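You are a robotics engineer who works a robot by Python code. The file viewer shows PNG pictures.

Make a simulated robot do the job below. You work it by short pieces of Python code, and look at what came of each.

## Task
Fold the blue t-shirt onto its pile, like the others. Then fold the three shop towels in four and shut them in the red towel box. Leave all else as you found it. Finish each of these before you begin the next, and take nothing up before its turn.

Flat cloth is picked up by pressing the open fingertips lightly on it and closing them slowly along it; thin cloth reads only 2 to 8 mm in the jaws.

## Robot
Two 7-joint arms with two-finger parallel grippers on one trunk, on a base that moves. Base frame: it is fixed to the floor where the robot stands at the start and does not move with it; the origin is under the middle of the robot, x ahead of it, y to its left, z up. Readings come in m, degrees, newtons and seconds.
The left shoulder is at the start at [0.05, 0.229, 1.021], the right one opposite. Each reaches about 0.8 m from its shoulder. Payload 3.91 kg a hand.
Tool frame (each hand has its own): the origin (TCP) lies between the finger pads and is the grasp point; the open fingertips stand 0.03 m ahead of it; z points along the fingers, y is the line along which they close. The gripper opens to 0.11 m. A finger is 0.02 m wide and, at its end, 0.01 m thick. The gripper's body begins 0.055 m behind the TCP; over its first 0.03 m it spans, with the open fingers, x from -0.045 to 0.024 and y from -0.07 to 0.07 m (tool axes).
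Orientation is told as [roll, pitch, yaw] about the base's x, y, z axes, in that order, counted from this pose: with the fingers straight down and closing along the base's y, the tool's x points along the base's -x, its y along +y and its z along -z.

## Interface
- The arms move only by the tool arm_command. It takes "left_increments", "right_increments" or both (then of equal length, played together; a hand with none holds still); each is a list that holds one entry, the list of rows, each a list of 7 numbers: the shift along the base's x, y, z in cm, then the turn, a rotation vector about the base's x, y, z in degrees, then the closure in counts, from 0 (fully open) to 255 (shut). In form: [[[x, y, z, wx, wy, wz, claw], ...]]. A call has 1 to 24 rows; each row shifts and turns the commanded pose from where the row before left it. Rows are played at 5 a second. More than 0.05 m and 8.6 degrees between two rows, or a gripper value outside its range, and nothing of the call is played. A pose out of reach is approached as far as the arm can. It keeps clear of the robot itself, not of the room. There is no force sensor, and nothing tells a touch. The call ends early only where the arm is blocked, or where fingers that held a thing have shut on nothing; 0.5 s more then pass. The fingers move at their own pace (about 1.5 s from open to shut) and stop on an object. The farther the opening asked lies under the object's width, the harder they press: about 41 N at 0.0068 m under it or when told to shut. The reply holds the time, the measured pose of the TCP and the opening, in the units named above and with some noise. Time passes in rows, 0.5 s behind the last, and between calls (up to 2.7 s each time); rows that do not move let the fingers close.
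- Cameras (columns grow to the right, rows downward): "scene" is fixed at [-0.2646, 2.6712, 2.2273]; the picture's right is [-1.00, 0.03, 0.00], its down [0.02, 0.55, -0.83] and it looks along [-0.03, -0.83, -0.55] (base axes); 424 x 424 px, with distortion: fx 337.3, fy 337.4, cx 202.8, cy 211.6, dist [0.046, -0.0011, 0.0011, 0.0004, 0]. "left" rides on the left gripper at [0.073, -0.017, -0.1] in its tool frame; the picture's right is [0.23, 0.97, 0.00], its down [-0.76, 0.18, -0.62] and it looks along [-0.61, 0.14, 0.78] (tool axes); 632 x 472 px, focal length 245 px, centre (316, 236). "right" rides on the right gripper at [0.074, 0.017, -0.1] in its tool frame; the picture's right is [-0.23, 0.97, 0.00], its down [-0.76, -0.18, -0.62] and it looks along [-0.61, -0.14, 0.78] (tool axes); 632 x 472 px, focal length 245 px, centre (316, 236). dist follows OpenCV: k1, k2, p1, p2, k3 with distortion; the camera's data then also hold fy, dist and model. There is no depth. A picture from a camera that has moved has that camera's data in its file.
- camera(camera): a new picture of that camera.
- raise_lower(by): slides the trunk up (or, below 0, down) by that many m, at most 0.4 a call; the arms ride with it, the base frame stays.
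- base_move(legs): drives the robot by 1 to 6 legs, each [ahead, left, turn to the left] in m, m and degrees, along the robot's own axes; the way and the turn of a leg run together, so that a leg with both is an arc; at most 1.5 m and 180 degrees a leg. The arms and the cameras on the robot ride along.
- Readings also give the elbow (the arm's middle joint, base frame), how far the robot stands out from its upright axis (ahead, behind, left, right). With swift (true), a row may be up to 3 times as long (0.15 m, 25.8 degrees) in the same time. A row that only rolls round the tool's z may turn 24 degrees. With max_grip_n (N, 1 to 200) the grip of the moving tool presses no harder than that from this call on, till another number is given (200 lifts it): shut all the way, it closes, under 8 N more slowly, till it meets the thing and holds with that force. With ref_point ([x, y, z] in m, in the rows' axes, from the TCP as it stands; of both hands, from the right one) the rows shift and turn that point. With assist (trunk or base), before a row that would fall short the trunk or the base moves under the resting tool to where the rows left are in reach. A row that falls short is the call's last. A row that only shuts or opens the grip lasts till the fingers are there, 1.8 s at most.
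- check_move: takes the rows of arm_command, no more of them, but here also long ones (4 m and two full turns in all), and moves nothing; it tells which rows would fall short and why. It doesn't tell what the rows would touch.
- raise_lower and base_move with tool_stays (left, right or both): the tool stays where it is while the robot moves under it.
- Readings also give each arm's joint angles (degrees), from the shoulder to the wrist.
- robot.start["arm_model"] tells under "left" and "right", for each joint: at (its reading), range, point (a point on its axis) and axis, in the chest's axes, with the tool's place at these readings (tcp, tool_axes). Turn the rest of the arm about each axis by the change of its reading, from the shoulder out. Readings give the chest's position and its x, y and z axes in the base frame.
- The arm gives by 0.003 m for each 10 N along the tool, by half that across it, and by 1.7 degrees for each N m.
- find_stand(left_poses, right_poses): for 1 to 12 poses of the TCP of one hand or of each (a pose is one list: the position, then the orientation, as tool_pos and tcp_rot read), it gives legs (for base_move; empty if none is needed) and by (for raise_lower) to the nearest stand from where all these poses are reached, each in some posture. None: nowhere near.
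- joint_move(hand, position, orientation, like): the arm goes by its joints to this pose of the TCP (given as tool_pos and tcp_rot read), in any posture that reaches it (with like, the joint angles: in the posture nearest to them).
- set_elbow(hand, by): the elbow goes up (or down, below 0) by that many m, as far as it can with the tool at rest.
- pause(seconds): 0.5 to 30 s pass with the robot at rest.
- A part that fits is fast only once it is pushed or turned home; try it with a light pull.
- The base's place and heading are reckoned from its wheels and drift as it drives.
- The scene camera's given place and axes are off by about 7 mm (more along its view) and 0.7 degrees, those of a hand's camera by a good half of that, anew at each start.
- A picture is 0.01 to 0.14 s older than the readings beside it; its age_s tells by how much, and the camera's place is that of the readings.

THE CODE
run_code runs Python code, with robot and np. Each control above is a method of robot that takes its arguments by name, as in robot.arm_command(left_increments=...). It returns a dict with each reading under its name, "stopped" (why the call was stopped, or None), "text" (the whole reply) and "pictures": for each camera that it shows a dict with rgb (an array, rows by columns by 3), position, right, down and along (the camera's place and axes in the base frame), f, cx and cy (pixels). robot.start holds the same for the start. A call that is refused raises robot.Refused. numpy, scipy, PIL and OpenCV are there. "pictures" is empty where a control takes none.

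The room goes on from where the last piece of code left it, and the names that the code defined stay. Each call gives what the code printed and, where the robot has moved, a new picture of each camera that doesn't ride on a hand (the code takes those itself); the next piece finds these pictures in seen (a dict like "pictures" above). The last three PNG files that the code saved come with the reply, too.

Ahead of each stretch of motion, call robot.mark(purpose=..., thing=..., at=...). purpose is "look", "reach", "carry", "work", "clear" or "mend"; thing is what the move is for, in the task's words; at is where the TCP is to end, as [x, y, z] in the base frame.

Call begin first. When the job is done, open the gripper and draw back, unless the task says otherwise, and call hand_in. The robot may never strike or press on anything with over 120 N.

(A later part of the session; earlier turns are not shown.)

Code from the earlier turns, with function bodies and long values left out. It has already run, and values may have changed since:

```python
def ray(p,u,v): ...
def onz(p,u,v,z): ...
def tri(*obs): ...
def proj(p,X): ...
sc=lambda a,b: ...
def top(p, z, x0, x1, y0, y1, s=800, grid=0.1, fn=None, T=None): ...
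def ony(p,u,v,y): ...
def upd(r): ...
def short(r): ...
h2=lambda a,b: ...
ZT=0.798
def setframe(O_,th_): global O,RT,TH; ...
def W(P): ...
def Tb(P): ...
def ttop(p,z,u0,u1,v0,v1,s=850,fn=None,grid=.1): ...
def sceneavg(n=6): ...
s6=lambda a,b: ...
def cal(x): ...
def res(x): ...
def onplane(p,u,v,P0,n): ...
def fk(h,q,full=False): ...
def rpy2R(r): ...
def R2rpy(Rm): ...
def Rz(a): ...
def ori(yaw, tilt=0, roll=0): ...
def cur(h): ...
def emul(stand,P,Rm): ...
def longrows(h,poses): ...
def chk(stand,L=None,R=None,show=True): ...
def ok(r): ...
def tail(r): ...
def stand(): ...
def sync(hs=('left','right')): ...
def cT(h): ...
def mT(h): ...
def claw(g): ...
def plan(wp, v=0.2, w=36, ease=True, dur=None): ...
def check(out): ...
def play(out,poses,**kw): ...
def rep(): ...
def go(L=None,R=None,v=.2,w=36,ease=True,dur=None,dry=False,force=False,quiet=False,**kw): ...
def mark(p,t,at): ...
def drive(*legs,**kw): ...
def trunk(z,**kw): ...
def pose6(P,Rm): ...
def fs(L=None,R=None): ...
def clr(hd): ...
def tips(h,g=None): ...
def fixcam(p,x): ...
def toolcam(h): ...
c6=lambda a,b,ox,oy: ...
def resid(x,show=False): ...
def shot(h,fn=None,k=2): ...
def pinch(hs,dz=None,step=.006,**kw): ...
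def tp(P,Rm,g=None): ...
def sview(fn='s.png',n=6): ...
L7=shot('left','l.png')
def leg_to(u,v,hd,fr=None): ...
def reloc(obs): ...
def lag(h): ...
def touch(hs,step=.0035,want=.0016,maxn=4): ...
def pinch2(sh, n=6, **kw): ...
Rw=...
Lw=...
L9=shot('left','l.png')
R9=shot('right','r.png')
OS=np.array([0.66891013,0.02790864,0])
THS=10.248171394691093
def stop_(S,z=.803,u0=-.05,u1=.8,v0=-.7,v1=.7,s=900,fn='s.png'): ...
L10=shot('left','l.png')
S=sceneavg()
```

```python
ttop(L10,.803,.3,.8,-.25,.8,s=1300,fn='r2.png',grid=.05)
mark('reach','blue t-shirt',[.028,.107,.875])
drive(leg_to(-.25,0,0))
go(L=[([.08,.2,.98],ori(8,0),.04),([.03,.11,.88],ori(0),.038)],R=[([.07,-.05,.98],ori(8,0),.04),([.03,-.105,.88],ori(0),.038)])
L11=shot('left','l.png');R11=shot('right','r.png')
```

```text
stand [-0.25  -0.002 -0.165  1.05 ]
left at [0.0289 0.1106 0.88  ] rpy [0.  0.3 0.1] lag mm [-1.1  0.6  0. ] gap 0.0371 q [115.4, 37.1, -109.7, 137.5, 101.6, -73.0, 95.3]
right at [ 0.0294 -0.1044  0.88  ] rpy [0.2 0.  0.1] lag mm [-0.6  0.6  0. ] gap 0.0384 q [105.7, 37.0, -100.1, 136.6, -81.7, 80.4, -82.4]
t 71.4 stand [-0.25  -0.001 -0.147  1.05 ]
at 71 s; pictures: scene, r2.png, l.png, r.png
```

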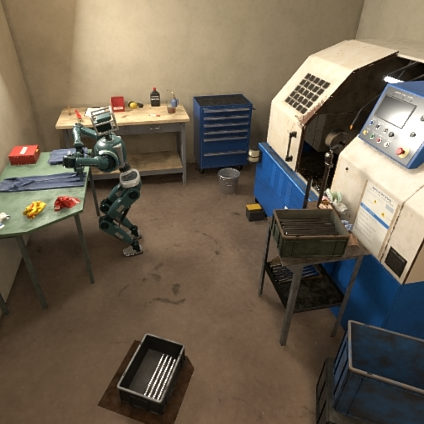

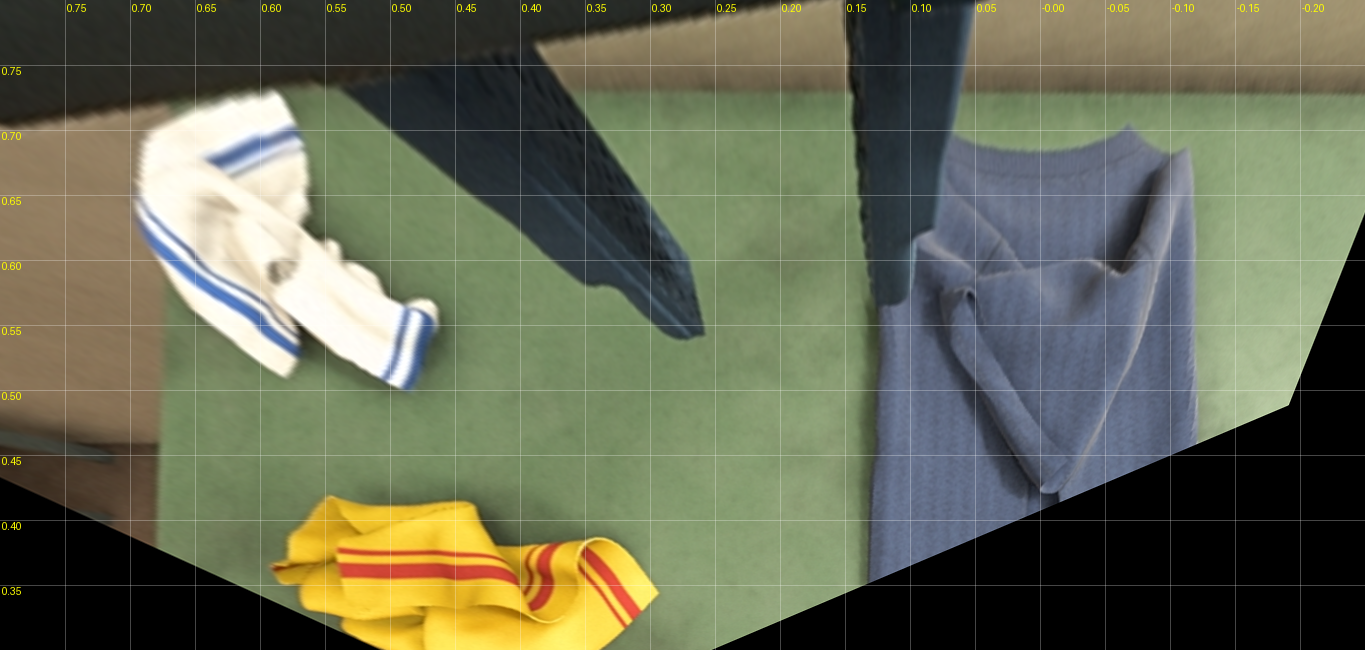

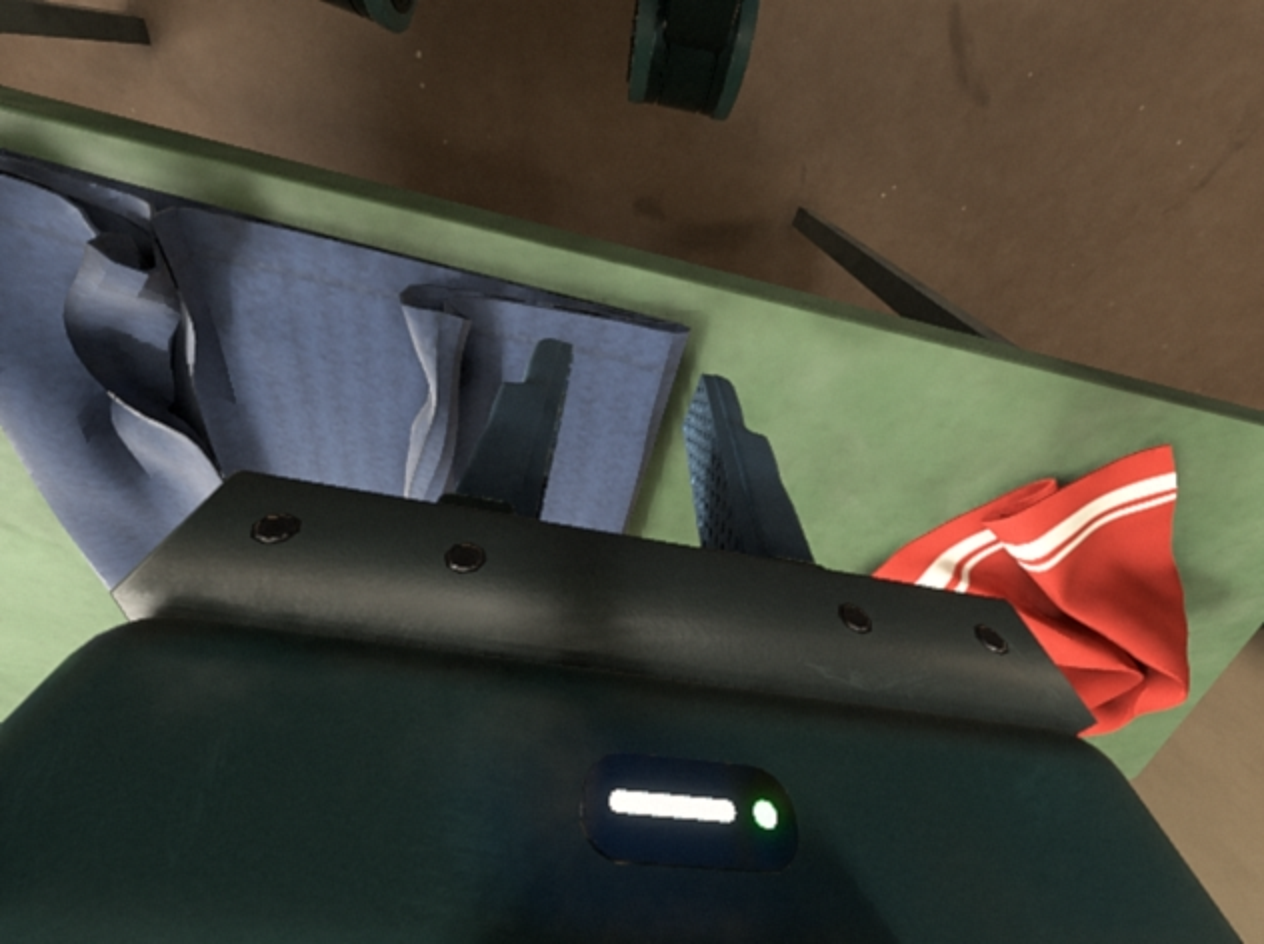

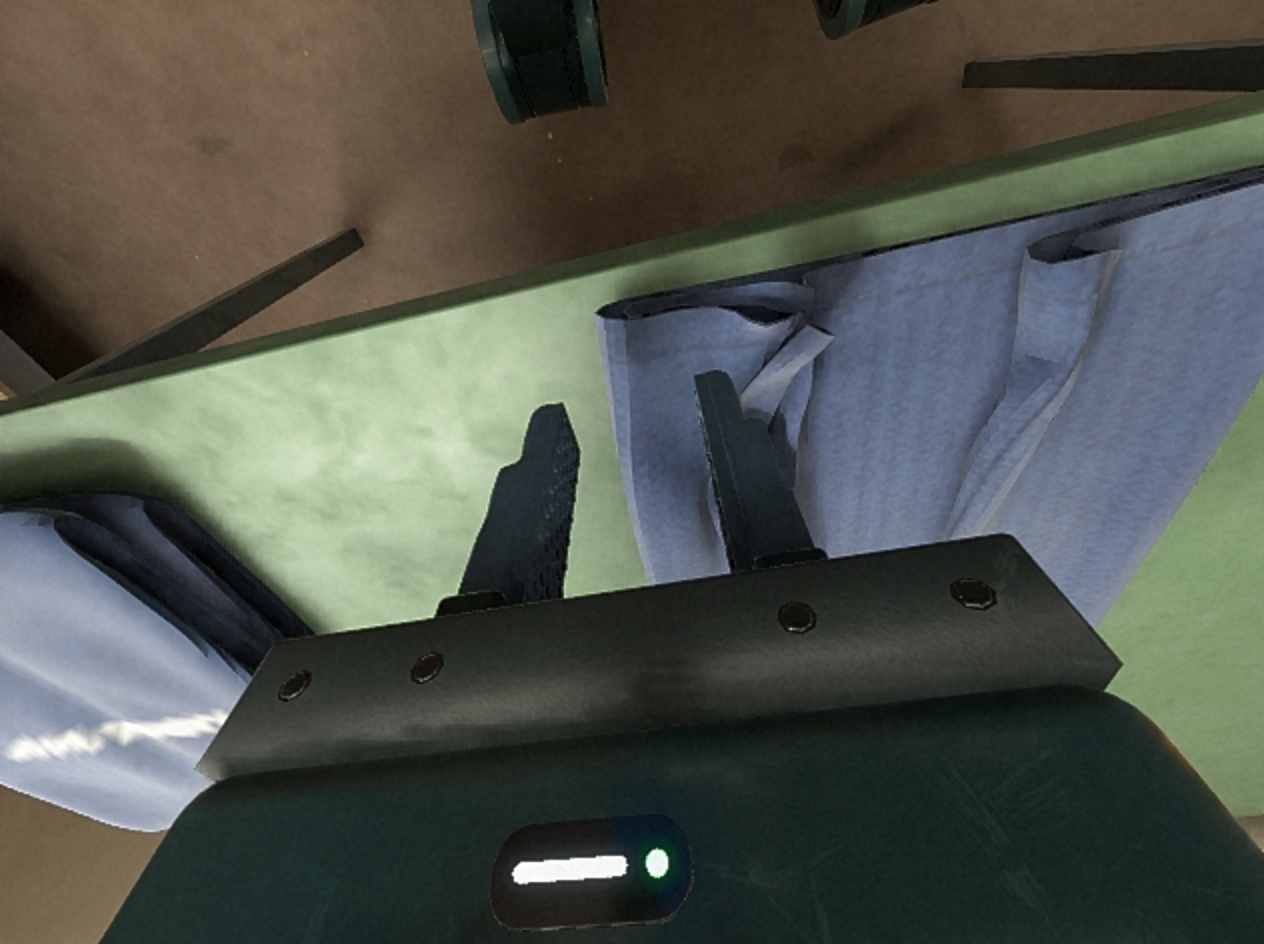

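```python
print('edge',[Tb(onz(p,*h2(*uv),ZT)) for p,uv in((L11,(0,108)),(L11,(1264,424)),(R11,(0,412)),(R11,(1264,113)))])
cl=Tb(onz(L11,*h2(690,328),.805));cr=Tb(onz(R11,*h2(596,314),.806));print(cl,cr,Tb(onz(L11,*h2(625,530),.805)),Tb(onz(R11,*h2(648,580),.805)))
print('red corner',Tb(onz(L11,*h2(1172,447),.8)),Tb(onz(L7,*h2(1071,82),.8)))
go(L=[([cl[0]+.019,cl[1]-.026,.832],ori(0),.038)],R=[([cr[0]+.019,cr[1]+.026,.833],ori(0),.038)],v=.07)
touch(['left','right'])
```

```text
edge [array([ 0.0075, -0.0887,  0.798 ]), array([0.0096, 0.395 , 0.798 ]), array([-0.0016, -0.3718,  0.798 ]), array([0.0013, 0.0968, 0.798 ])]
[0.0231 0.1317 0.805 ] [ 0.0121 -0.1136  0.806 ] [0.1299 0.131  0.805 ] [ 0.162  -0.1259  0.805 ]
red corner [0.0283 0.3628 0.8   ] [0.034  0.3628 0.8   ]
left at [0.042  0.106  0.8334] rpy [ 0.1  0.3 -0. ] lag mm [-0.1  0.3  1.4] gap 0.0371 q [108.8, 34.5, -114.6, 134.5, 92.2, -69.6, 96.3]
right at [ 0.0312 -0.087   0.8347] rpy [ 0.2 -0.1 -0. ] lag mm [0.  0.6 1.7] gap 0.0374 q [99.6, 31.9, -104.7, 134.4, -91.0, 77.3, -78.6]
t 73.2 stand [-0.251 -0.001 -0.147  1.049]
{'left': (np.float64(0.833), np.float64(2.5)), 'right': (np.float64(0.8347), np.float64(1.7))}
at 74 s; pictures: scene
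```

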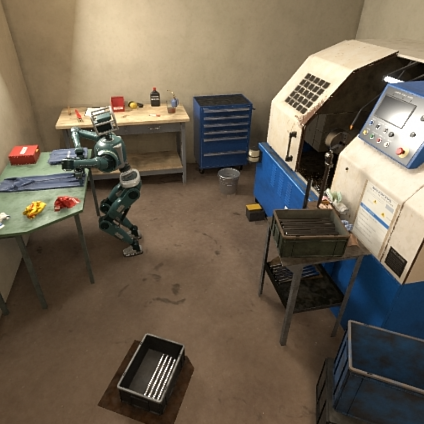

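```python
print(go(L=[(cT('left')[0]+[0,-.014,0],None,None)],R=[(cT('right')[0]+[0,.014,0],None,None)],dry=True))
mark('work','blue t-shirt',[.042,.092,.831])
pinch2({'left':[0,-.013,0],'right':[0,.013,-.001]},n=5)
L11b=shot('left','l.png');R11b=shot('right','r.png')
```

```text
True
left at [0.0421 0.0929 0.8336] rpy [ 0.2  0.  -0.1] lag mm [0.  0.2 3.1] gap 0.0041 q [108.2, 31.5, -113.5, 133.3, 92.3, -69.7, 98.1]
right at [ 0.0308 -0.0746  0.8353] rpy [-0.1 -0.1 -0. ] lag mm [-0.3 -0.   3.3] gap 0.0031 q [99.2, 29.0, -104.0, 132.9, -90.6, 77.6, -77.1]
t 75.2 stand [-0.251 -0.001 -0.147  1.049]
at 75 s; pictures: scene, l.png, r.png
```

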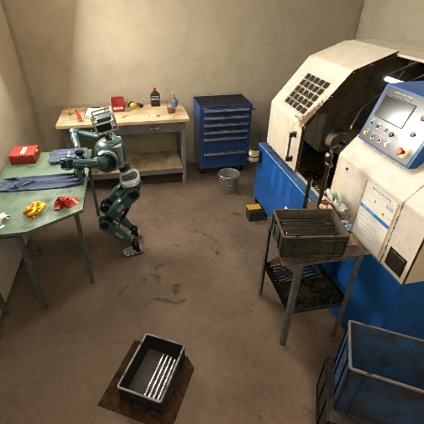

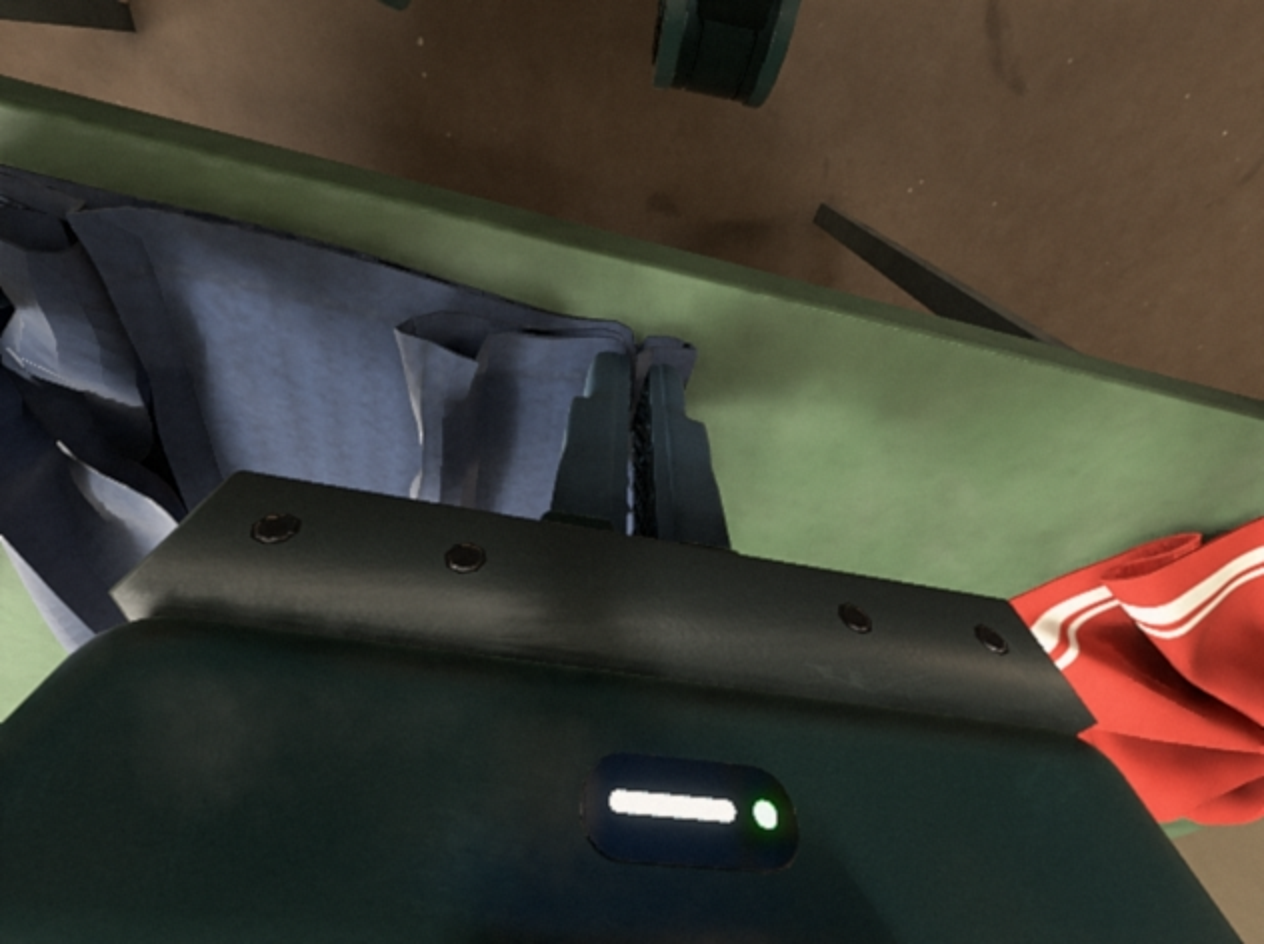

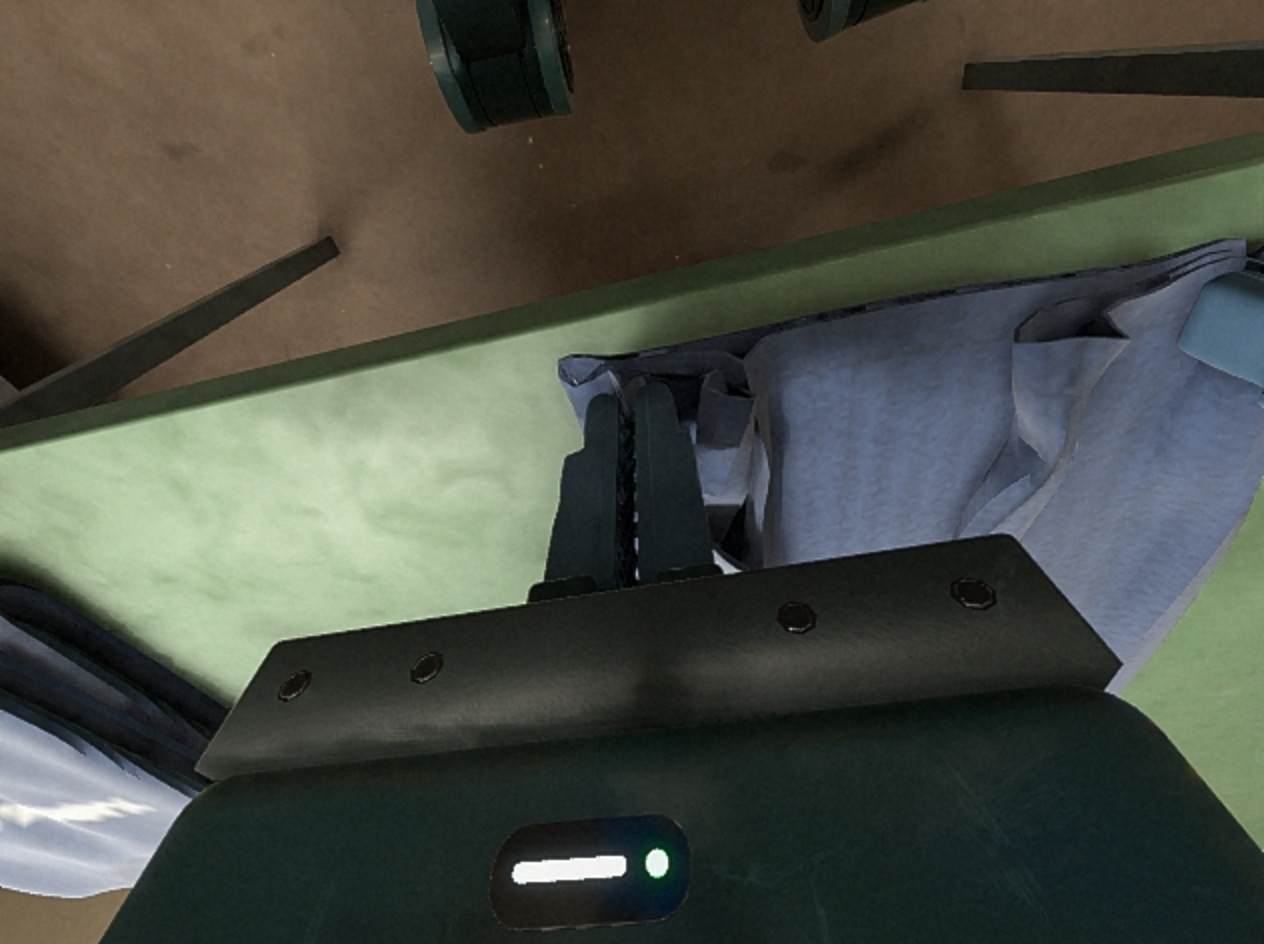

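```python
mark('work','blue t-shirt',[.27,.094,1.075])
go(L=[tp([.075,.094,.85],ori(0,3)),tp([.16,.096,.935],ori(0,12))],R=[tp([.066,-.078,.85],ori(0,3)),tp([.152,-.086,.935],ori(0,12))],v=.15)
L12=shot('left','l.png');R12=shot('right','r.png');S=sview()
```

```text
left at [0.1538 0.0965 0.9648] rpy [  0.  -12.    0.1] lag mm [0.  0.5 0.5] gap 0.0037 q [120.5, 34.1, -104.2, 116.5, 102.2, -80.2, 79.7]
right at [ 0.1456 -0.086   0.9648] rpy [  0.1 -12.    0.2] lag mm [-0.2 -0.   0.5] gap 0.0027 q [112.2, 32.8, -94.4, 116.9, -81.8, 87.0, -96.7]
t 77.1 stand [-0.25  -0.001 -0.147  1.05 ]
at 81 s; pictures: scene, l.png, r.png, s.png
```

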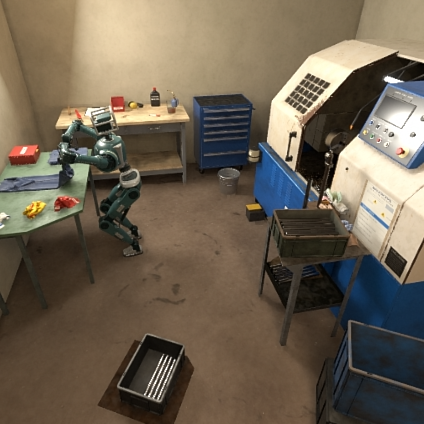

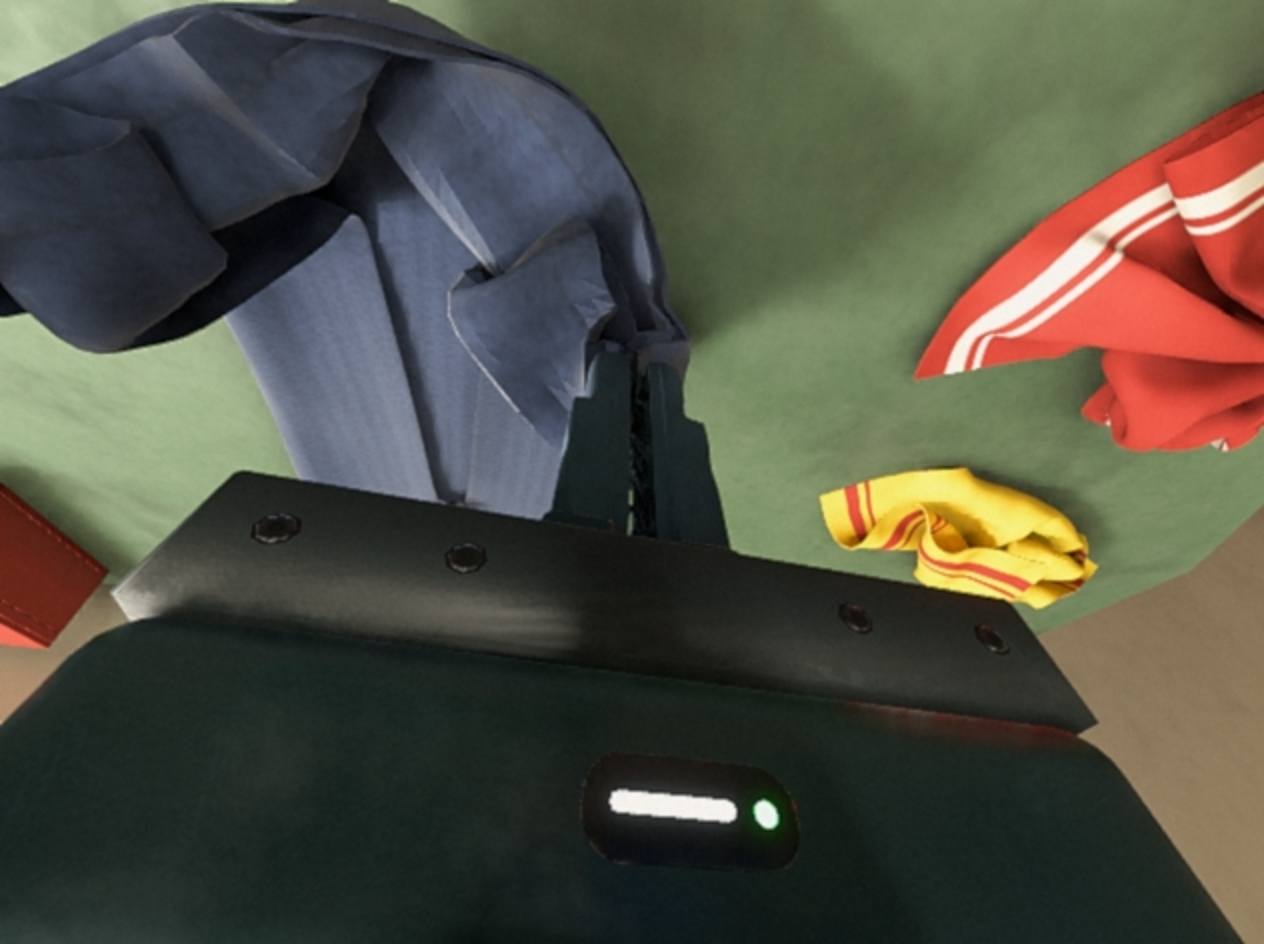

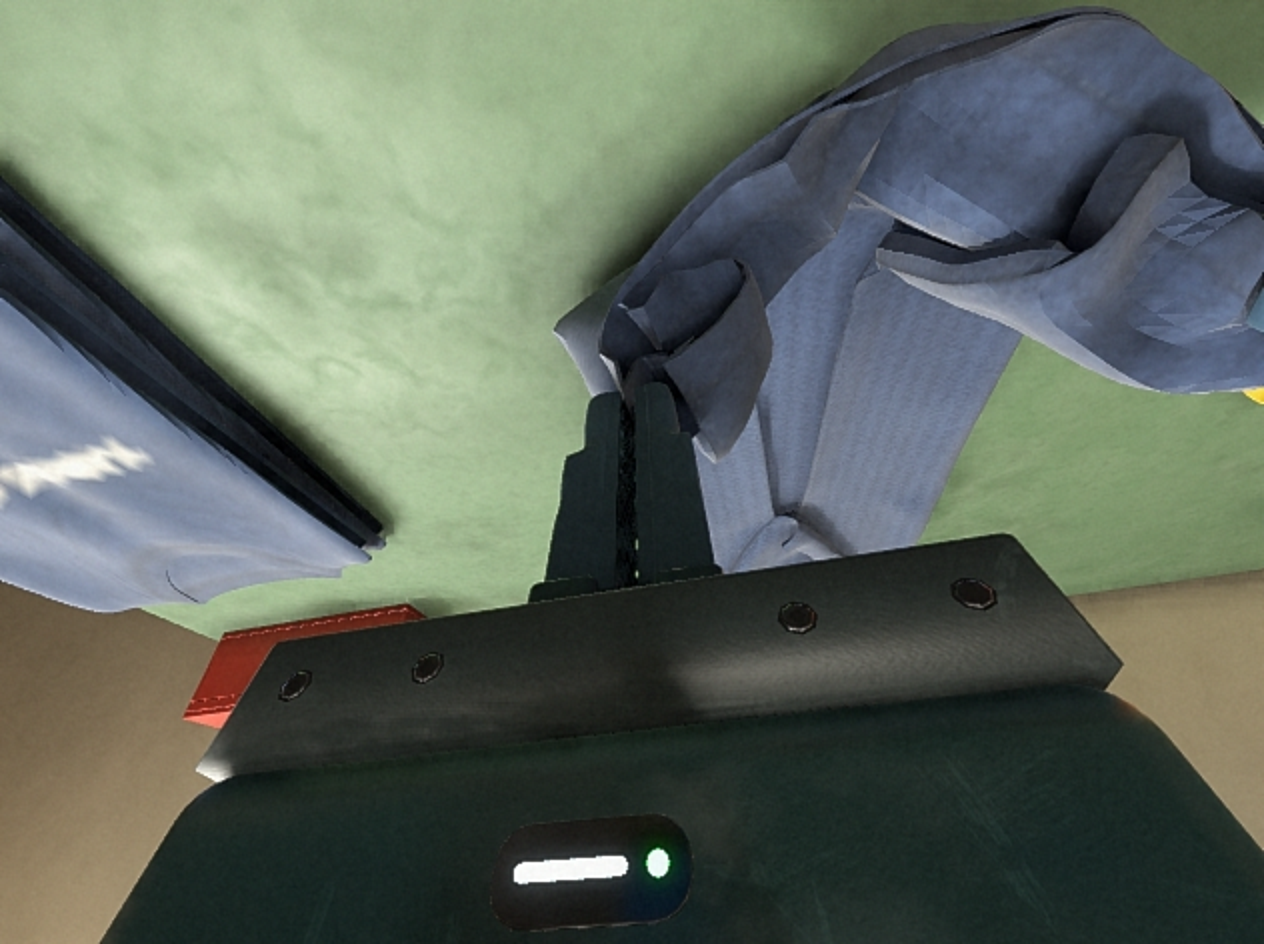

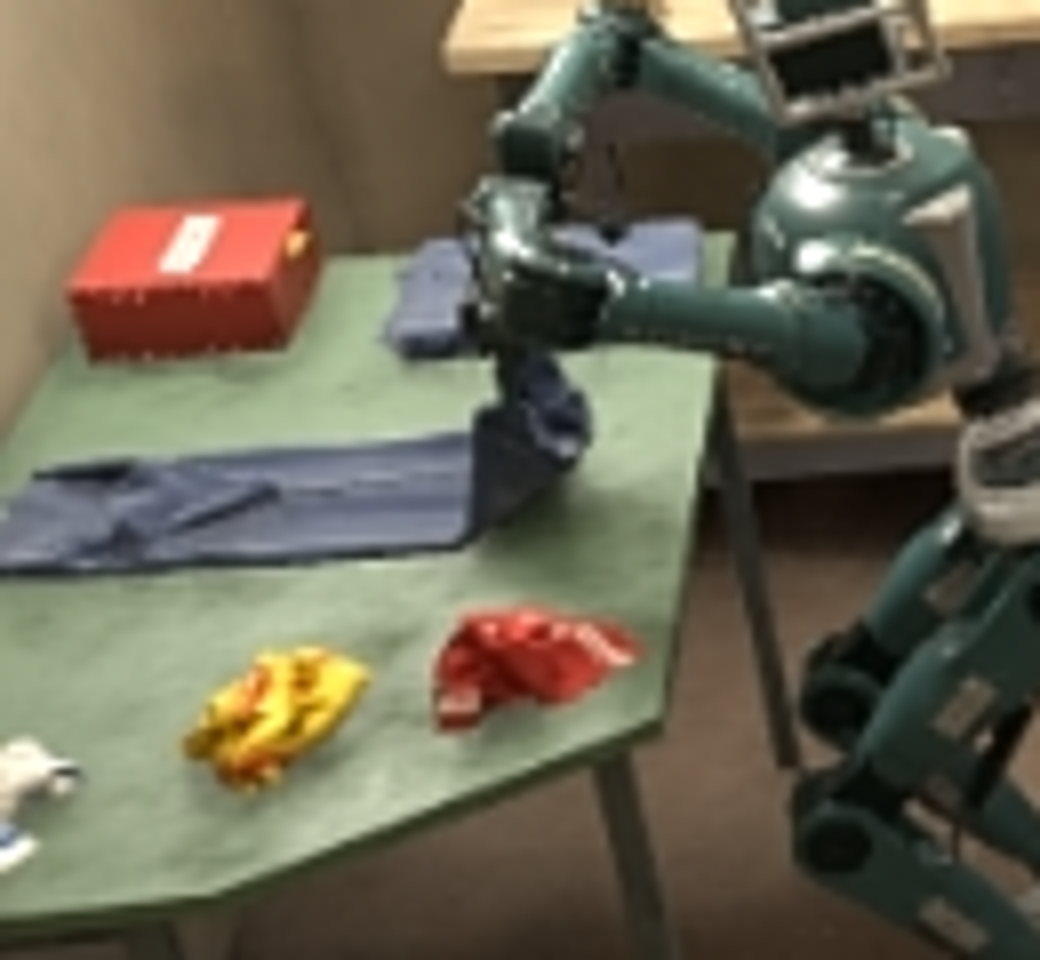

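```python
mark('work','blue t-shirt',[.64,.125,.85])
go(L=[tp([.22,.122,.995],ori(0,20)),tp([.285,.128,1.055],ori(0,30))],R=[tp([.212,-.116,.995],ori(0,20)),tp([.277,-.124,1.055],ori(0,30))],v=.15)
drive([.125,0,0])
rep()
for t in (48,52,56):
    print(t,go(L=[tp([.53,.126,.94],ori(-5,42)),tp([.665,.122,.83],ori(-8,t))],R=[tp([.522,-.122,.94],ori(5,42)),tp([.657,-.118,.83],ori(8,t))],v=.15,dry=True))
L12=shot('left','l.png');R12=shot('right','r.png');S=sview()
```

```text
left at [0.2698 0.1283 1.0815] rpy [ -0.1 -29.9   0.2] lag mm [-0.2  0.3  0.5] gap 0.0037 q [127.2, 33.5, -102.7, 96.9, 95.1, -80.7, 62.6]
right at [ 0.2619 -0.1233  1.0813] rpy [ -0.  -30.1  -0. ] lag mm [-0.1  0.7  0.3] gap 0.0027 q [120.0, 33.5, -92.5, 98.1, -90.4, 87.4, -115.4]
t 83.1 stand [-0.25  -0.001 -0.147  1.05 ]
stand [-0.128 -0.002 -0.2    1.05 ]
left at [0.3923 0.1271 1.0814] rpy [ -0.1 -29.9   0.1] lag mm [0. 0. 0.] gap 0.0037 q [127.2, 33.5, -102.7, 96.9, 95.0, -80.7, 62.6]
right at [ 0.3842 -0.1242  1.0806] rpy [ -0.  -30.   -0.1] lag mm [0. 0. 0.] gap 0.0027 q [119.9, 33.5, -92.5, 98.2, -90.4, 87.4, -115.4]
t 84.8 stand [-0.128 -0.002 -0.2    1.05 ]
48 True
52 True
56 True
at 86 s; pictures: scene, l.png, r.png, s.png
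```

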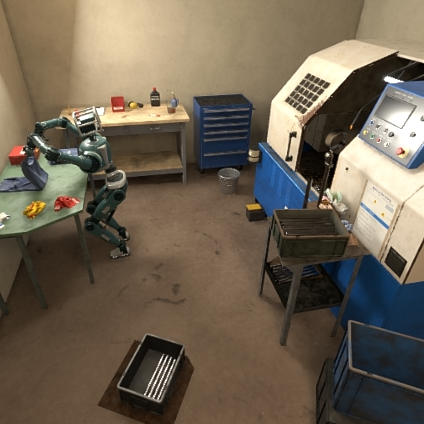

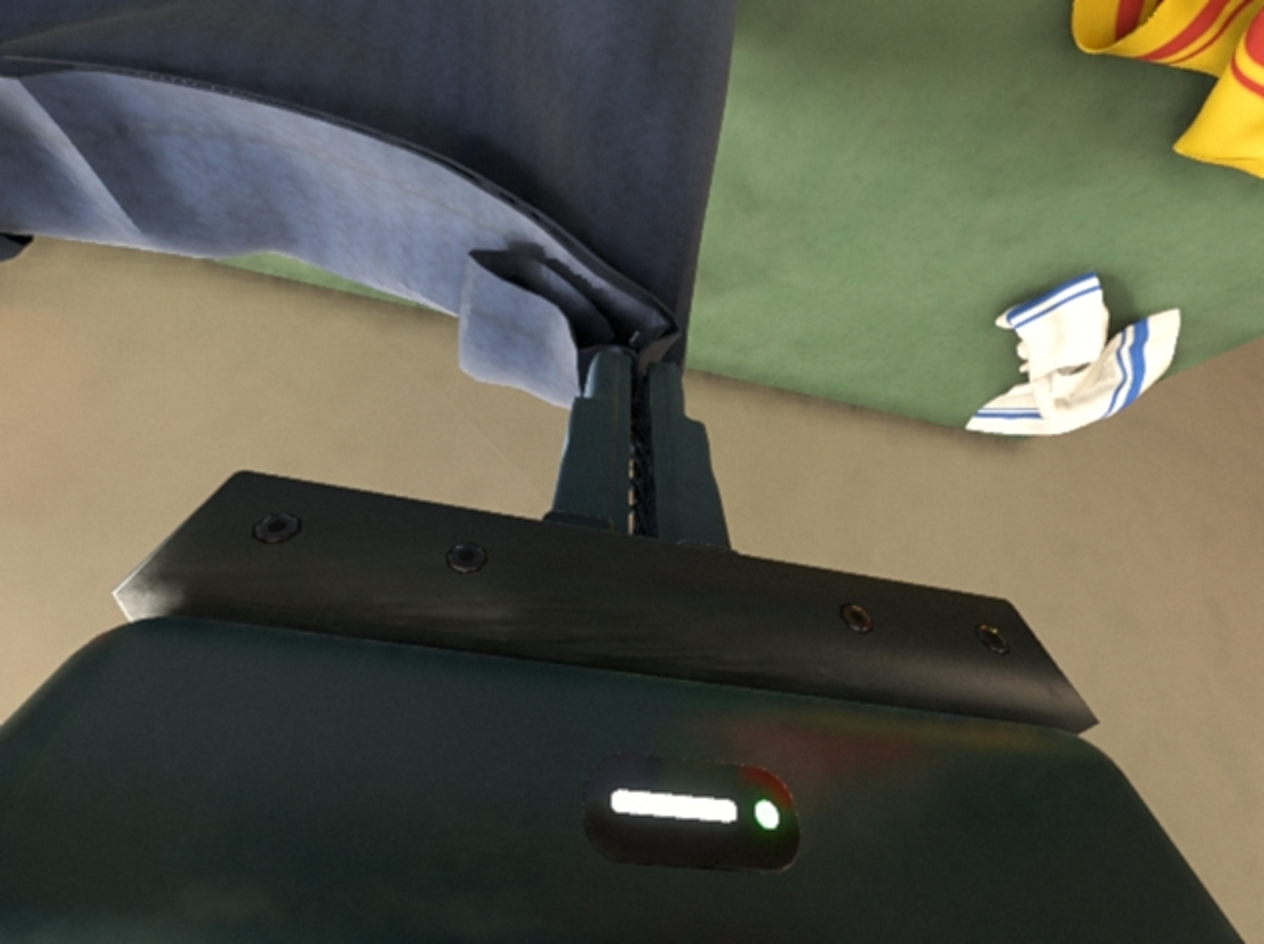

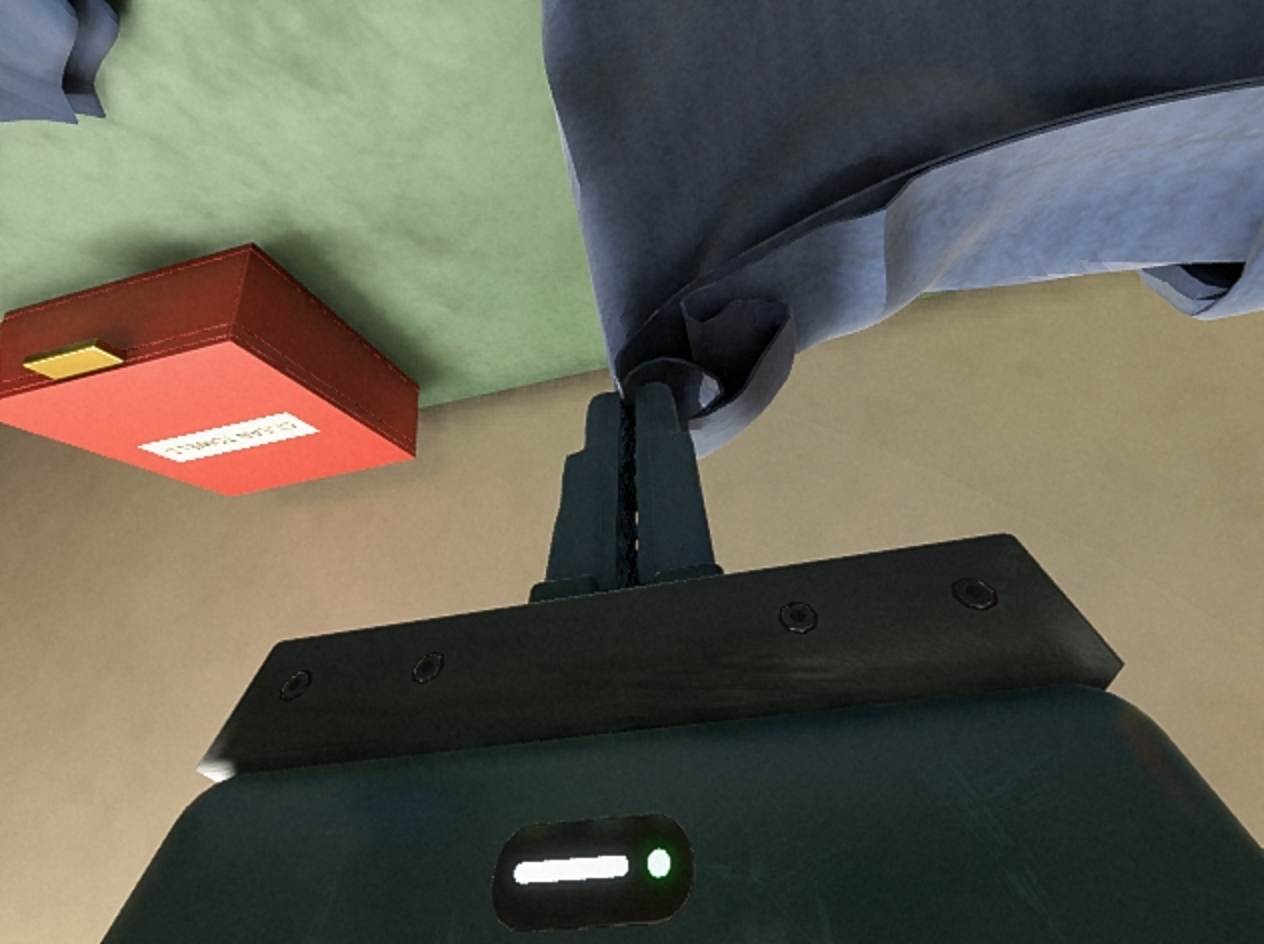

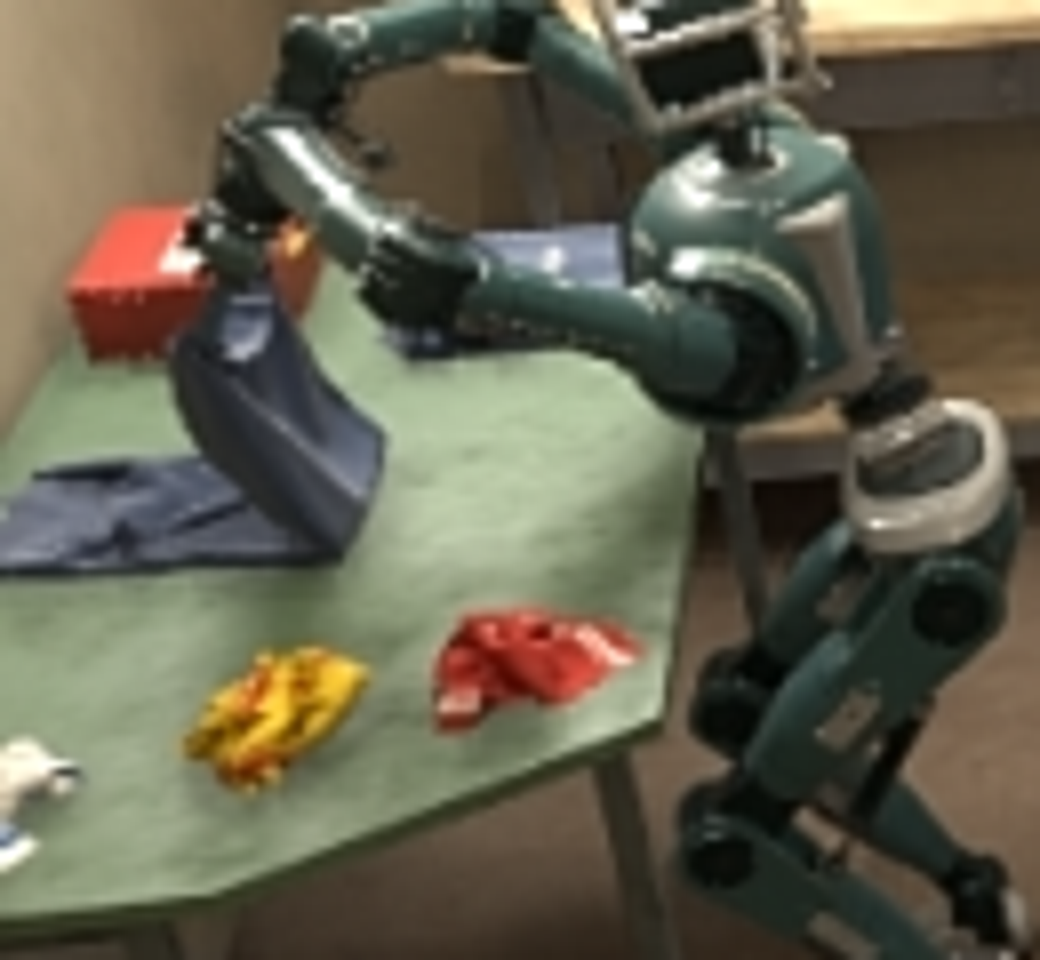

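```python
go(L=[tp([.535,.128,.945],ori(-5,42)),tp([.668,.124,.83],ori(-8,49))],R=[tp([.527,-.124,.945],ori(5,42)),tp([.66,-.12,.832],ori(8,49))],v=.15)
L13=shot('left','l.png');R13=shot('right','r.png');S=sview()
```

```text
left at [0.6457 0.1276 0.8489] rpy [ -0.2 -48.9  -7.6] lag mm [ 0.1  0.4 -0.8] gap 0.0037 q [87.4, 9.9, -105.9, 37.0, 76.0, -33.6, 34.4]
right at [ 0.6373 -0.1228  0.8521] rpy [  0.1 -48.9   7.7] lag mm [-0.3  0.4  0.4] gap 0.0027 q [86.2, 11.1, -100.2, 41.2, -112.3, 36.7, -141.9]
t 88.8 stand [-0.127 -0.002 -0.2    1.05 ]
at 89 s; pictures: scene, l.png, r.png, s.png
```

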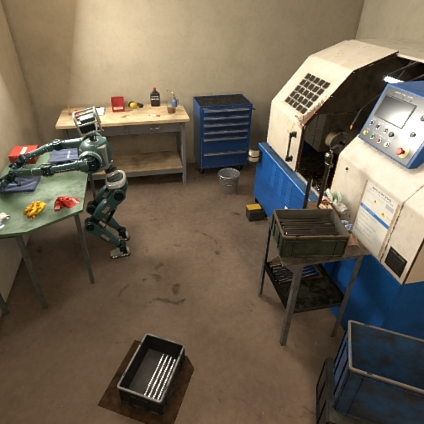

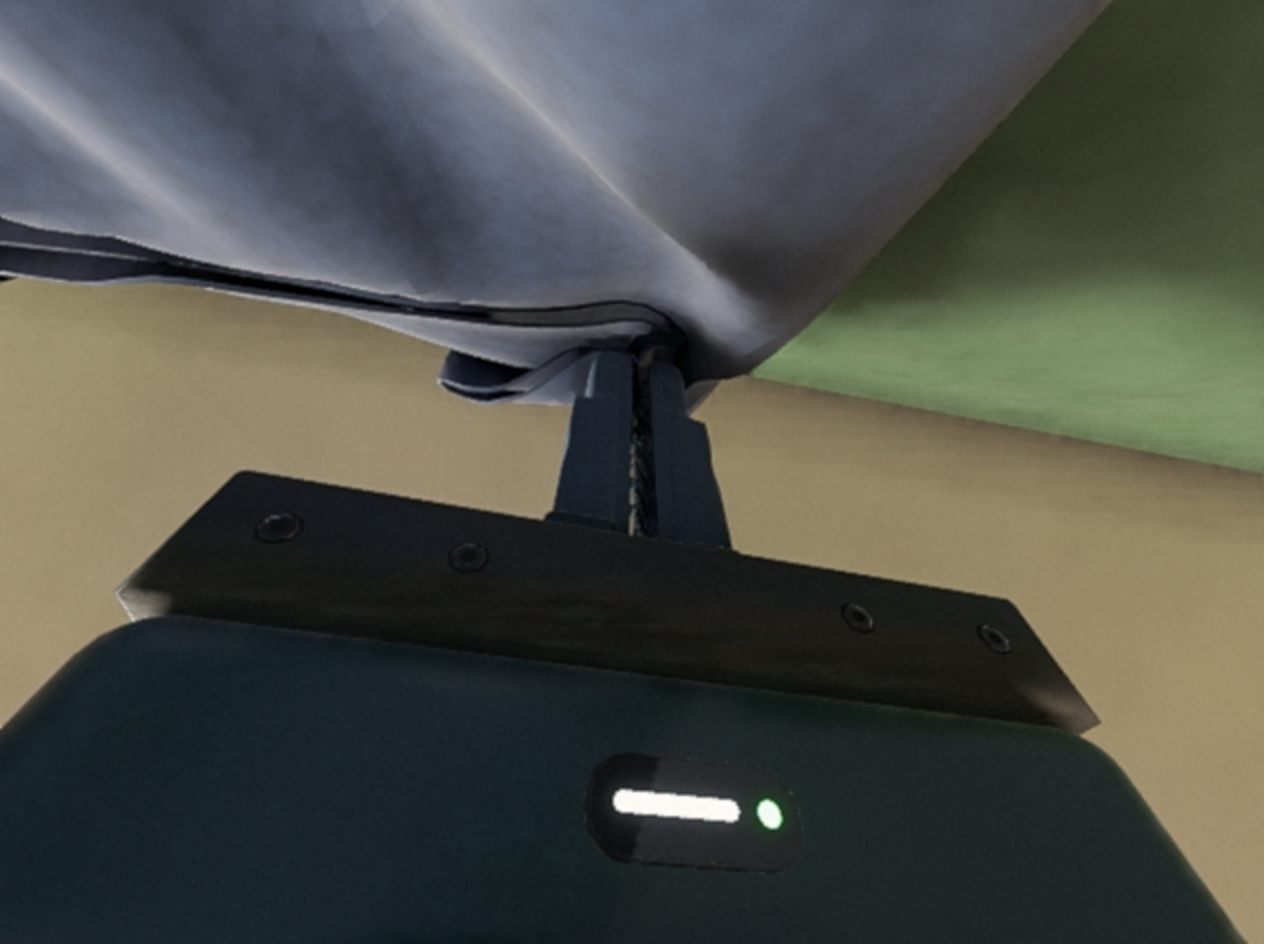

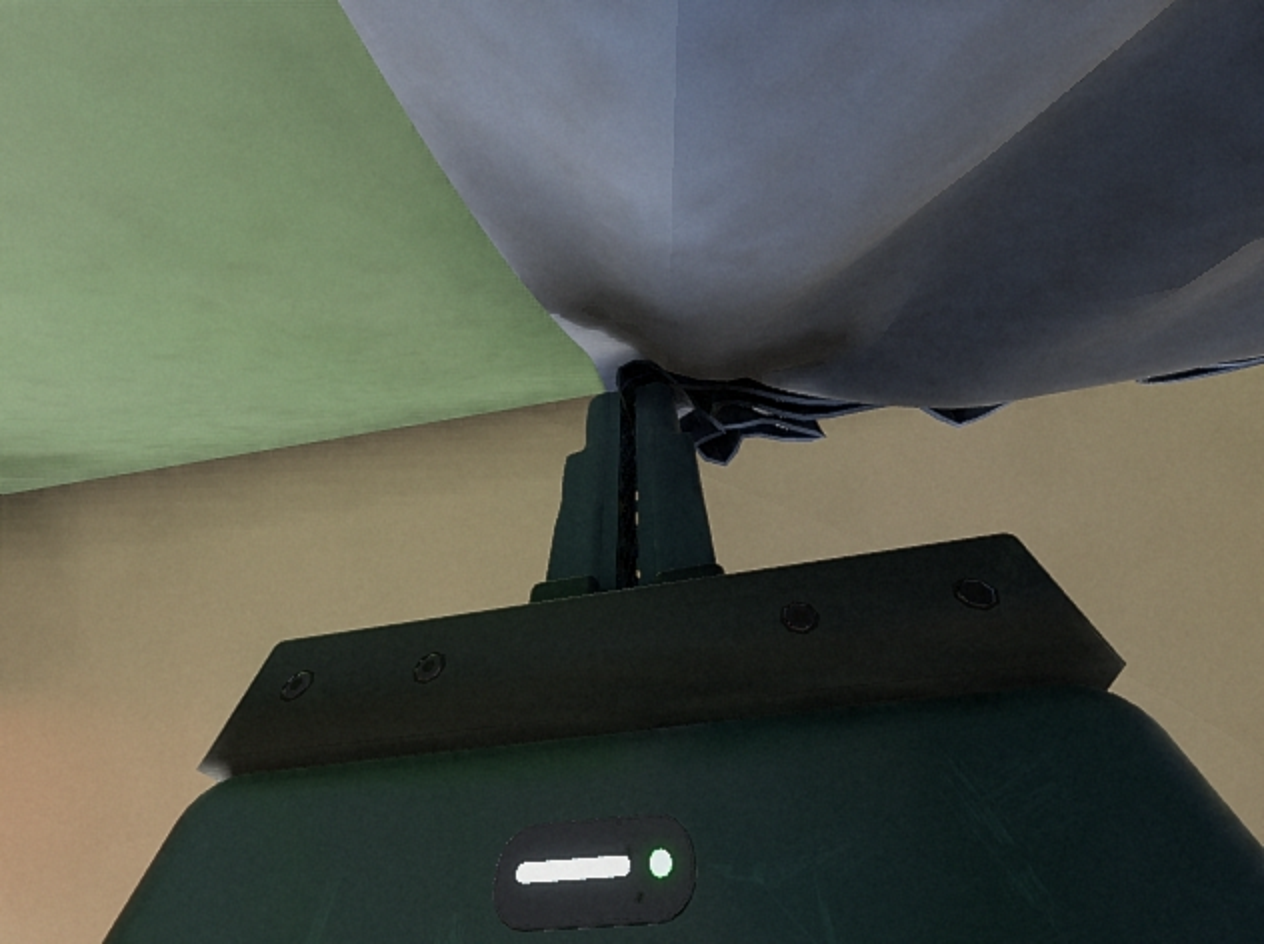

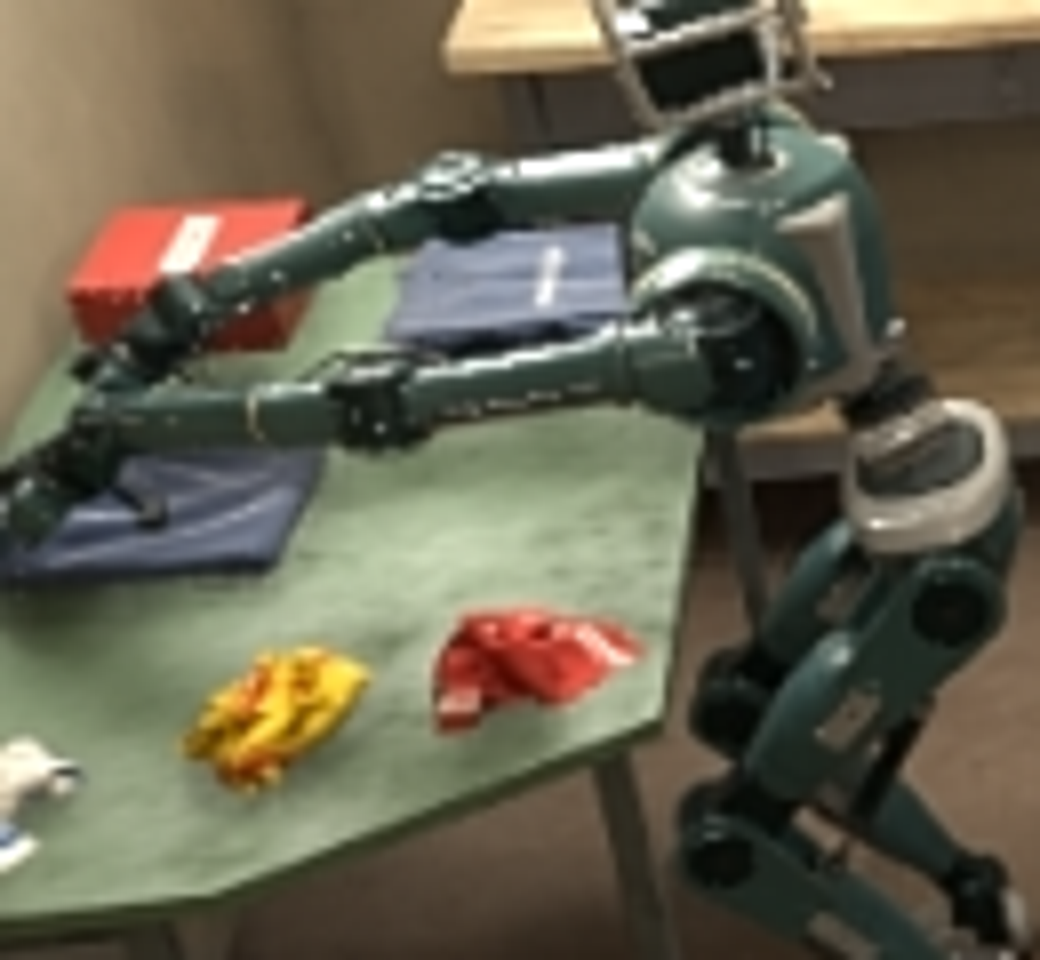

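```python
rep();S=sceneavg();stop_(S,z=.808,u0=.2,u1=.8,v0=-.4,v1=.4,s=1400)
print(go(L=[tp([.688,.124,.83],ori(-8,53))],R=[tp([.68,-.12,.832],ori(8,53))],dry=True))
```

```text
left at [0.6457 0.1276 0.8489] rpy [ -0.2 -48.9  -7.6] lag mm [ 0.1  0.4 -0.8] gap 0.0037 q [87.4, 9.9, -105.9, 37.0, 76.0, -33.6, 34.4]
right at [ 0.6373 -0.1228  0.8521] rpy [  0.1 -48.9   7.7] lag mm [-0.3  0.4  0.4] gap 0.0027 q [86.2, 11.1, -100.2, 41.2, -112.3, 36.7, -141.9]
t 88.8 stand [-0.127 -0.002 -0.2    1.05 ]
True
at 89 s; pictures: scene, s.png
```

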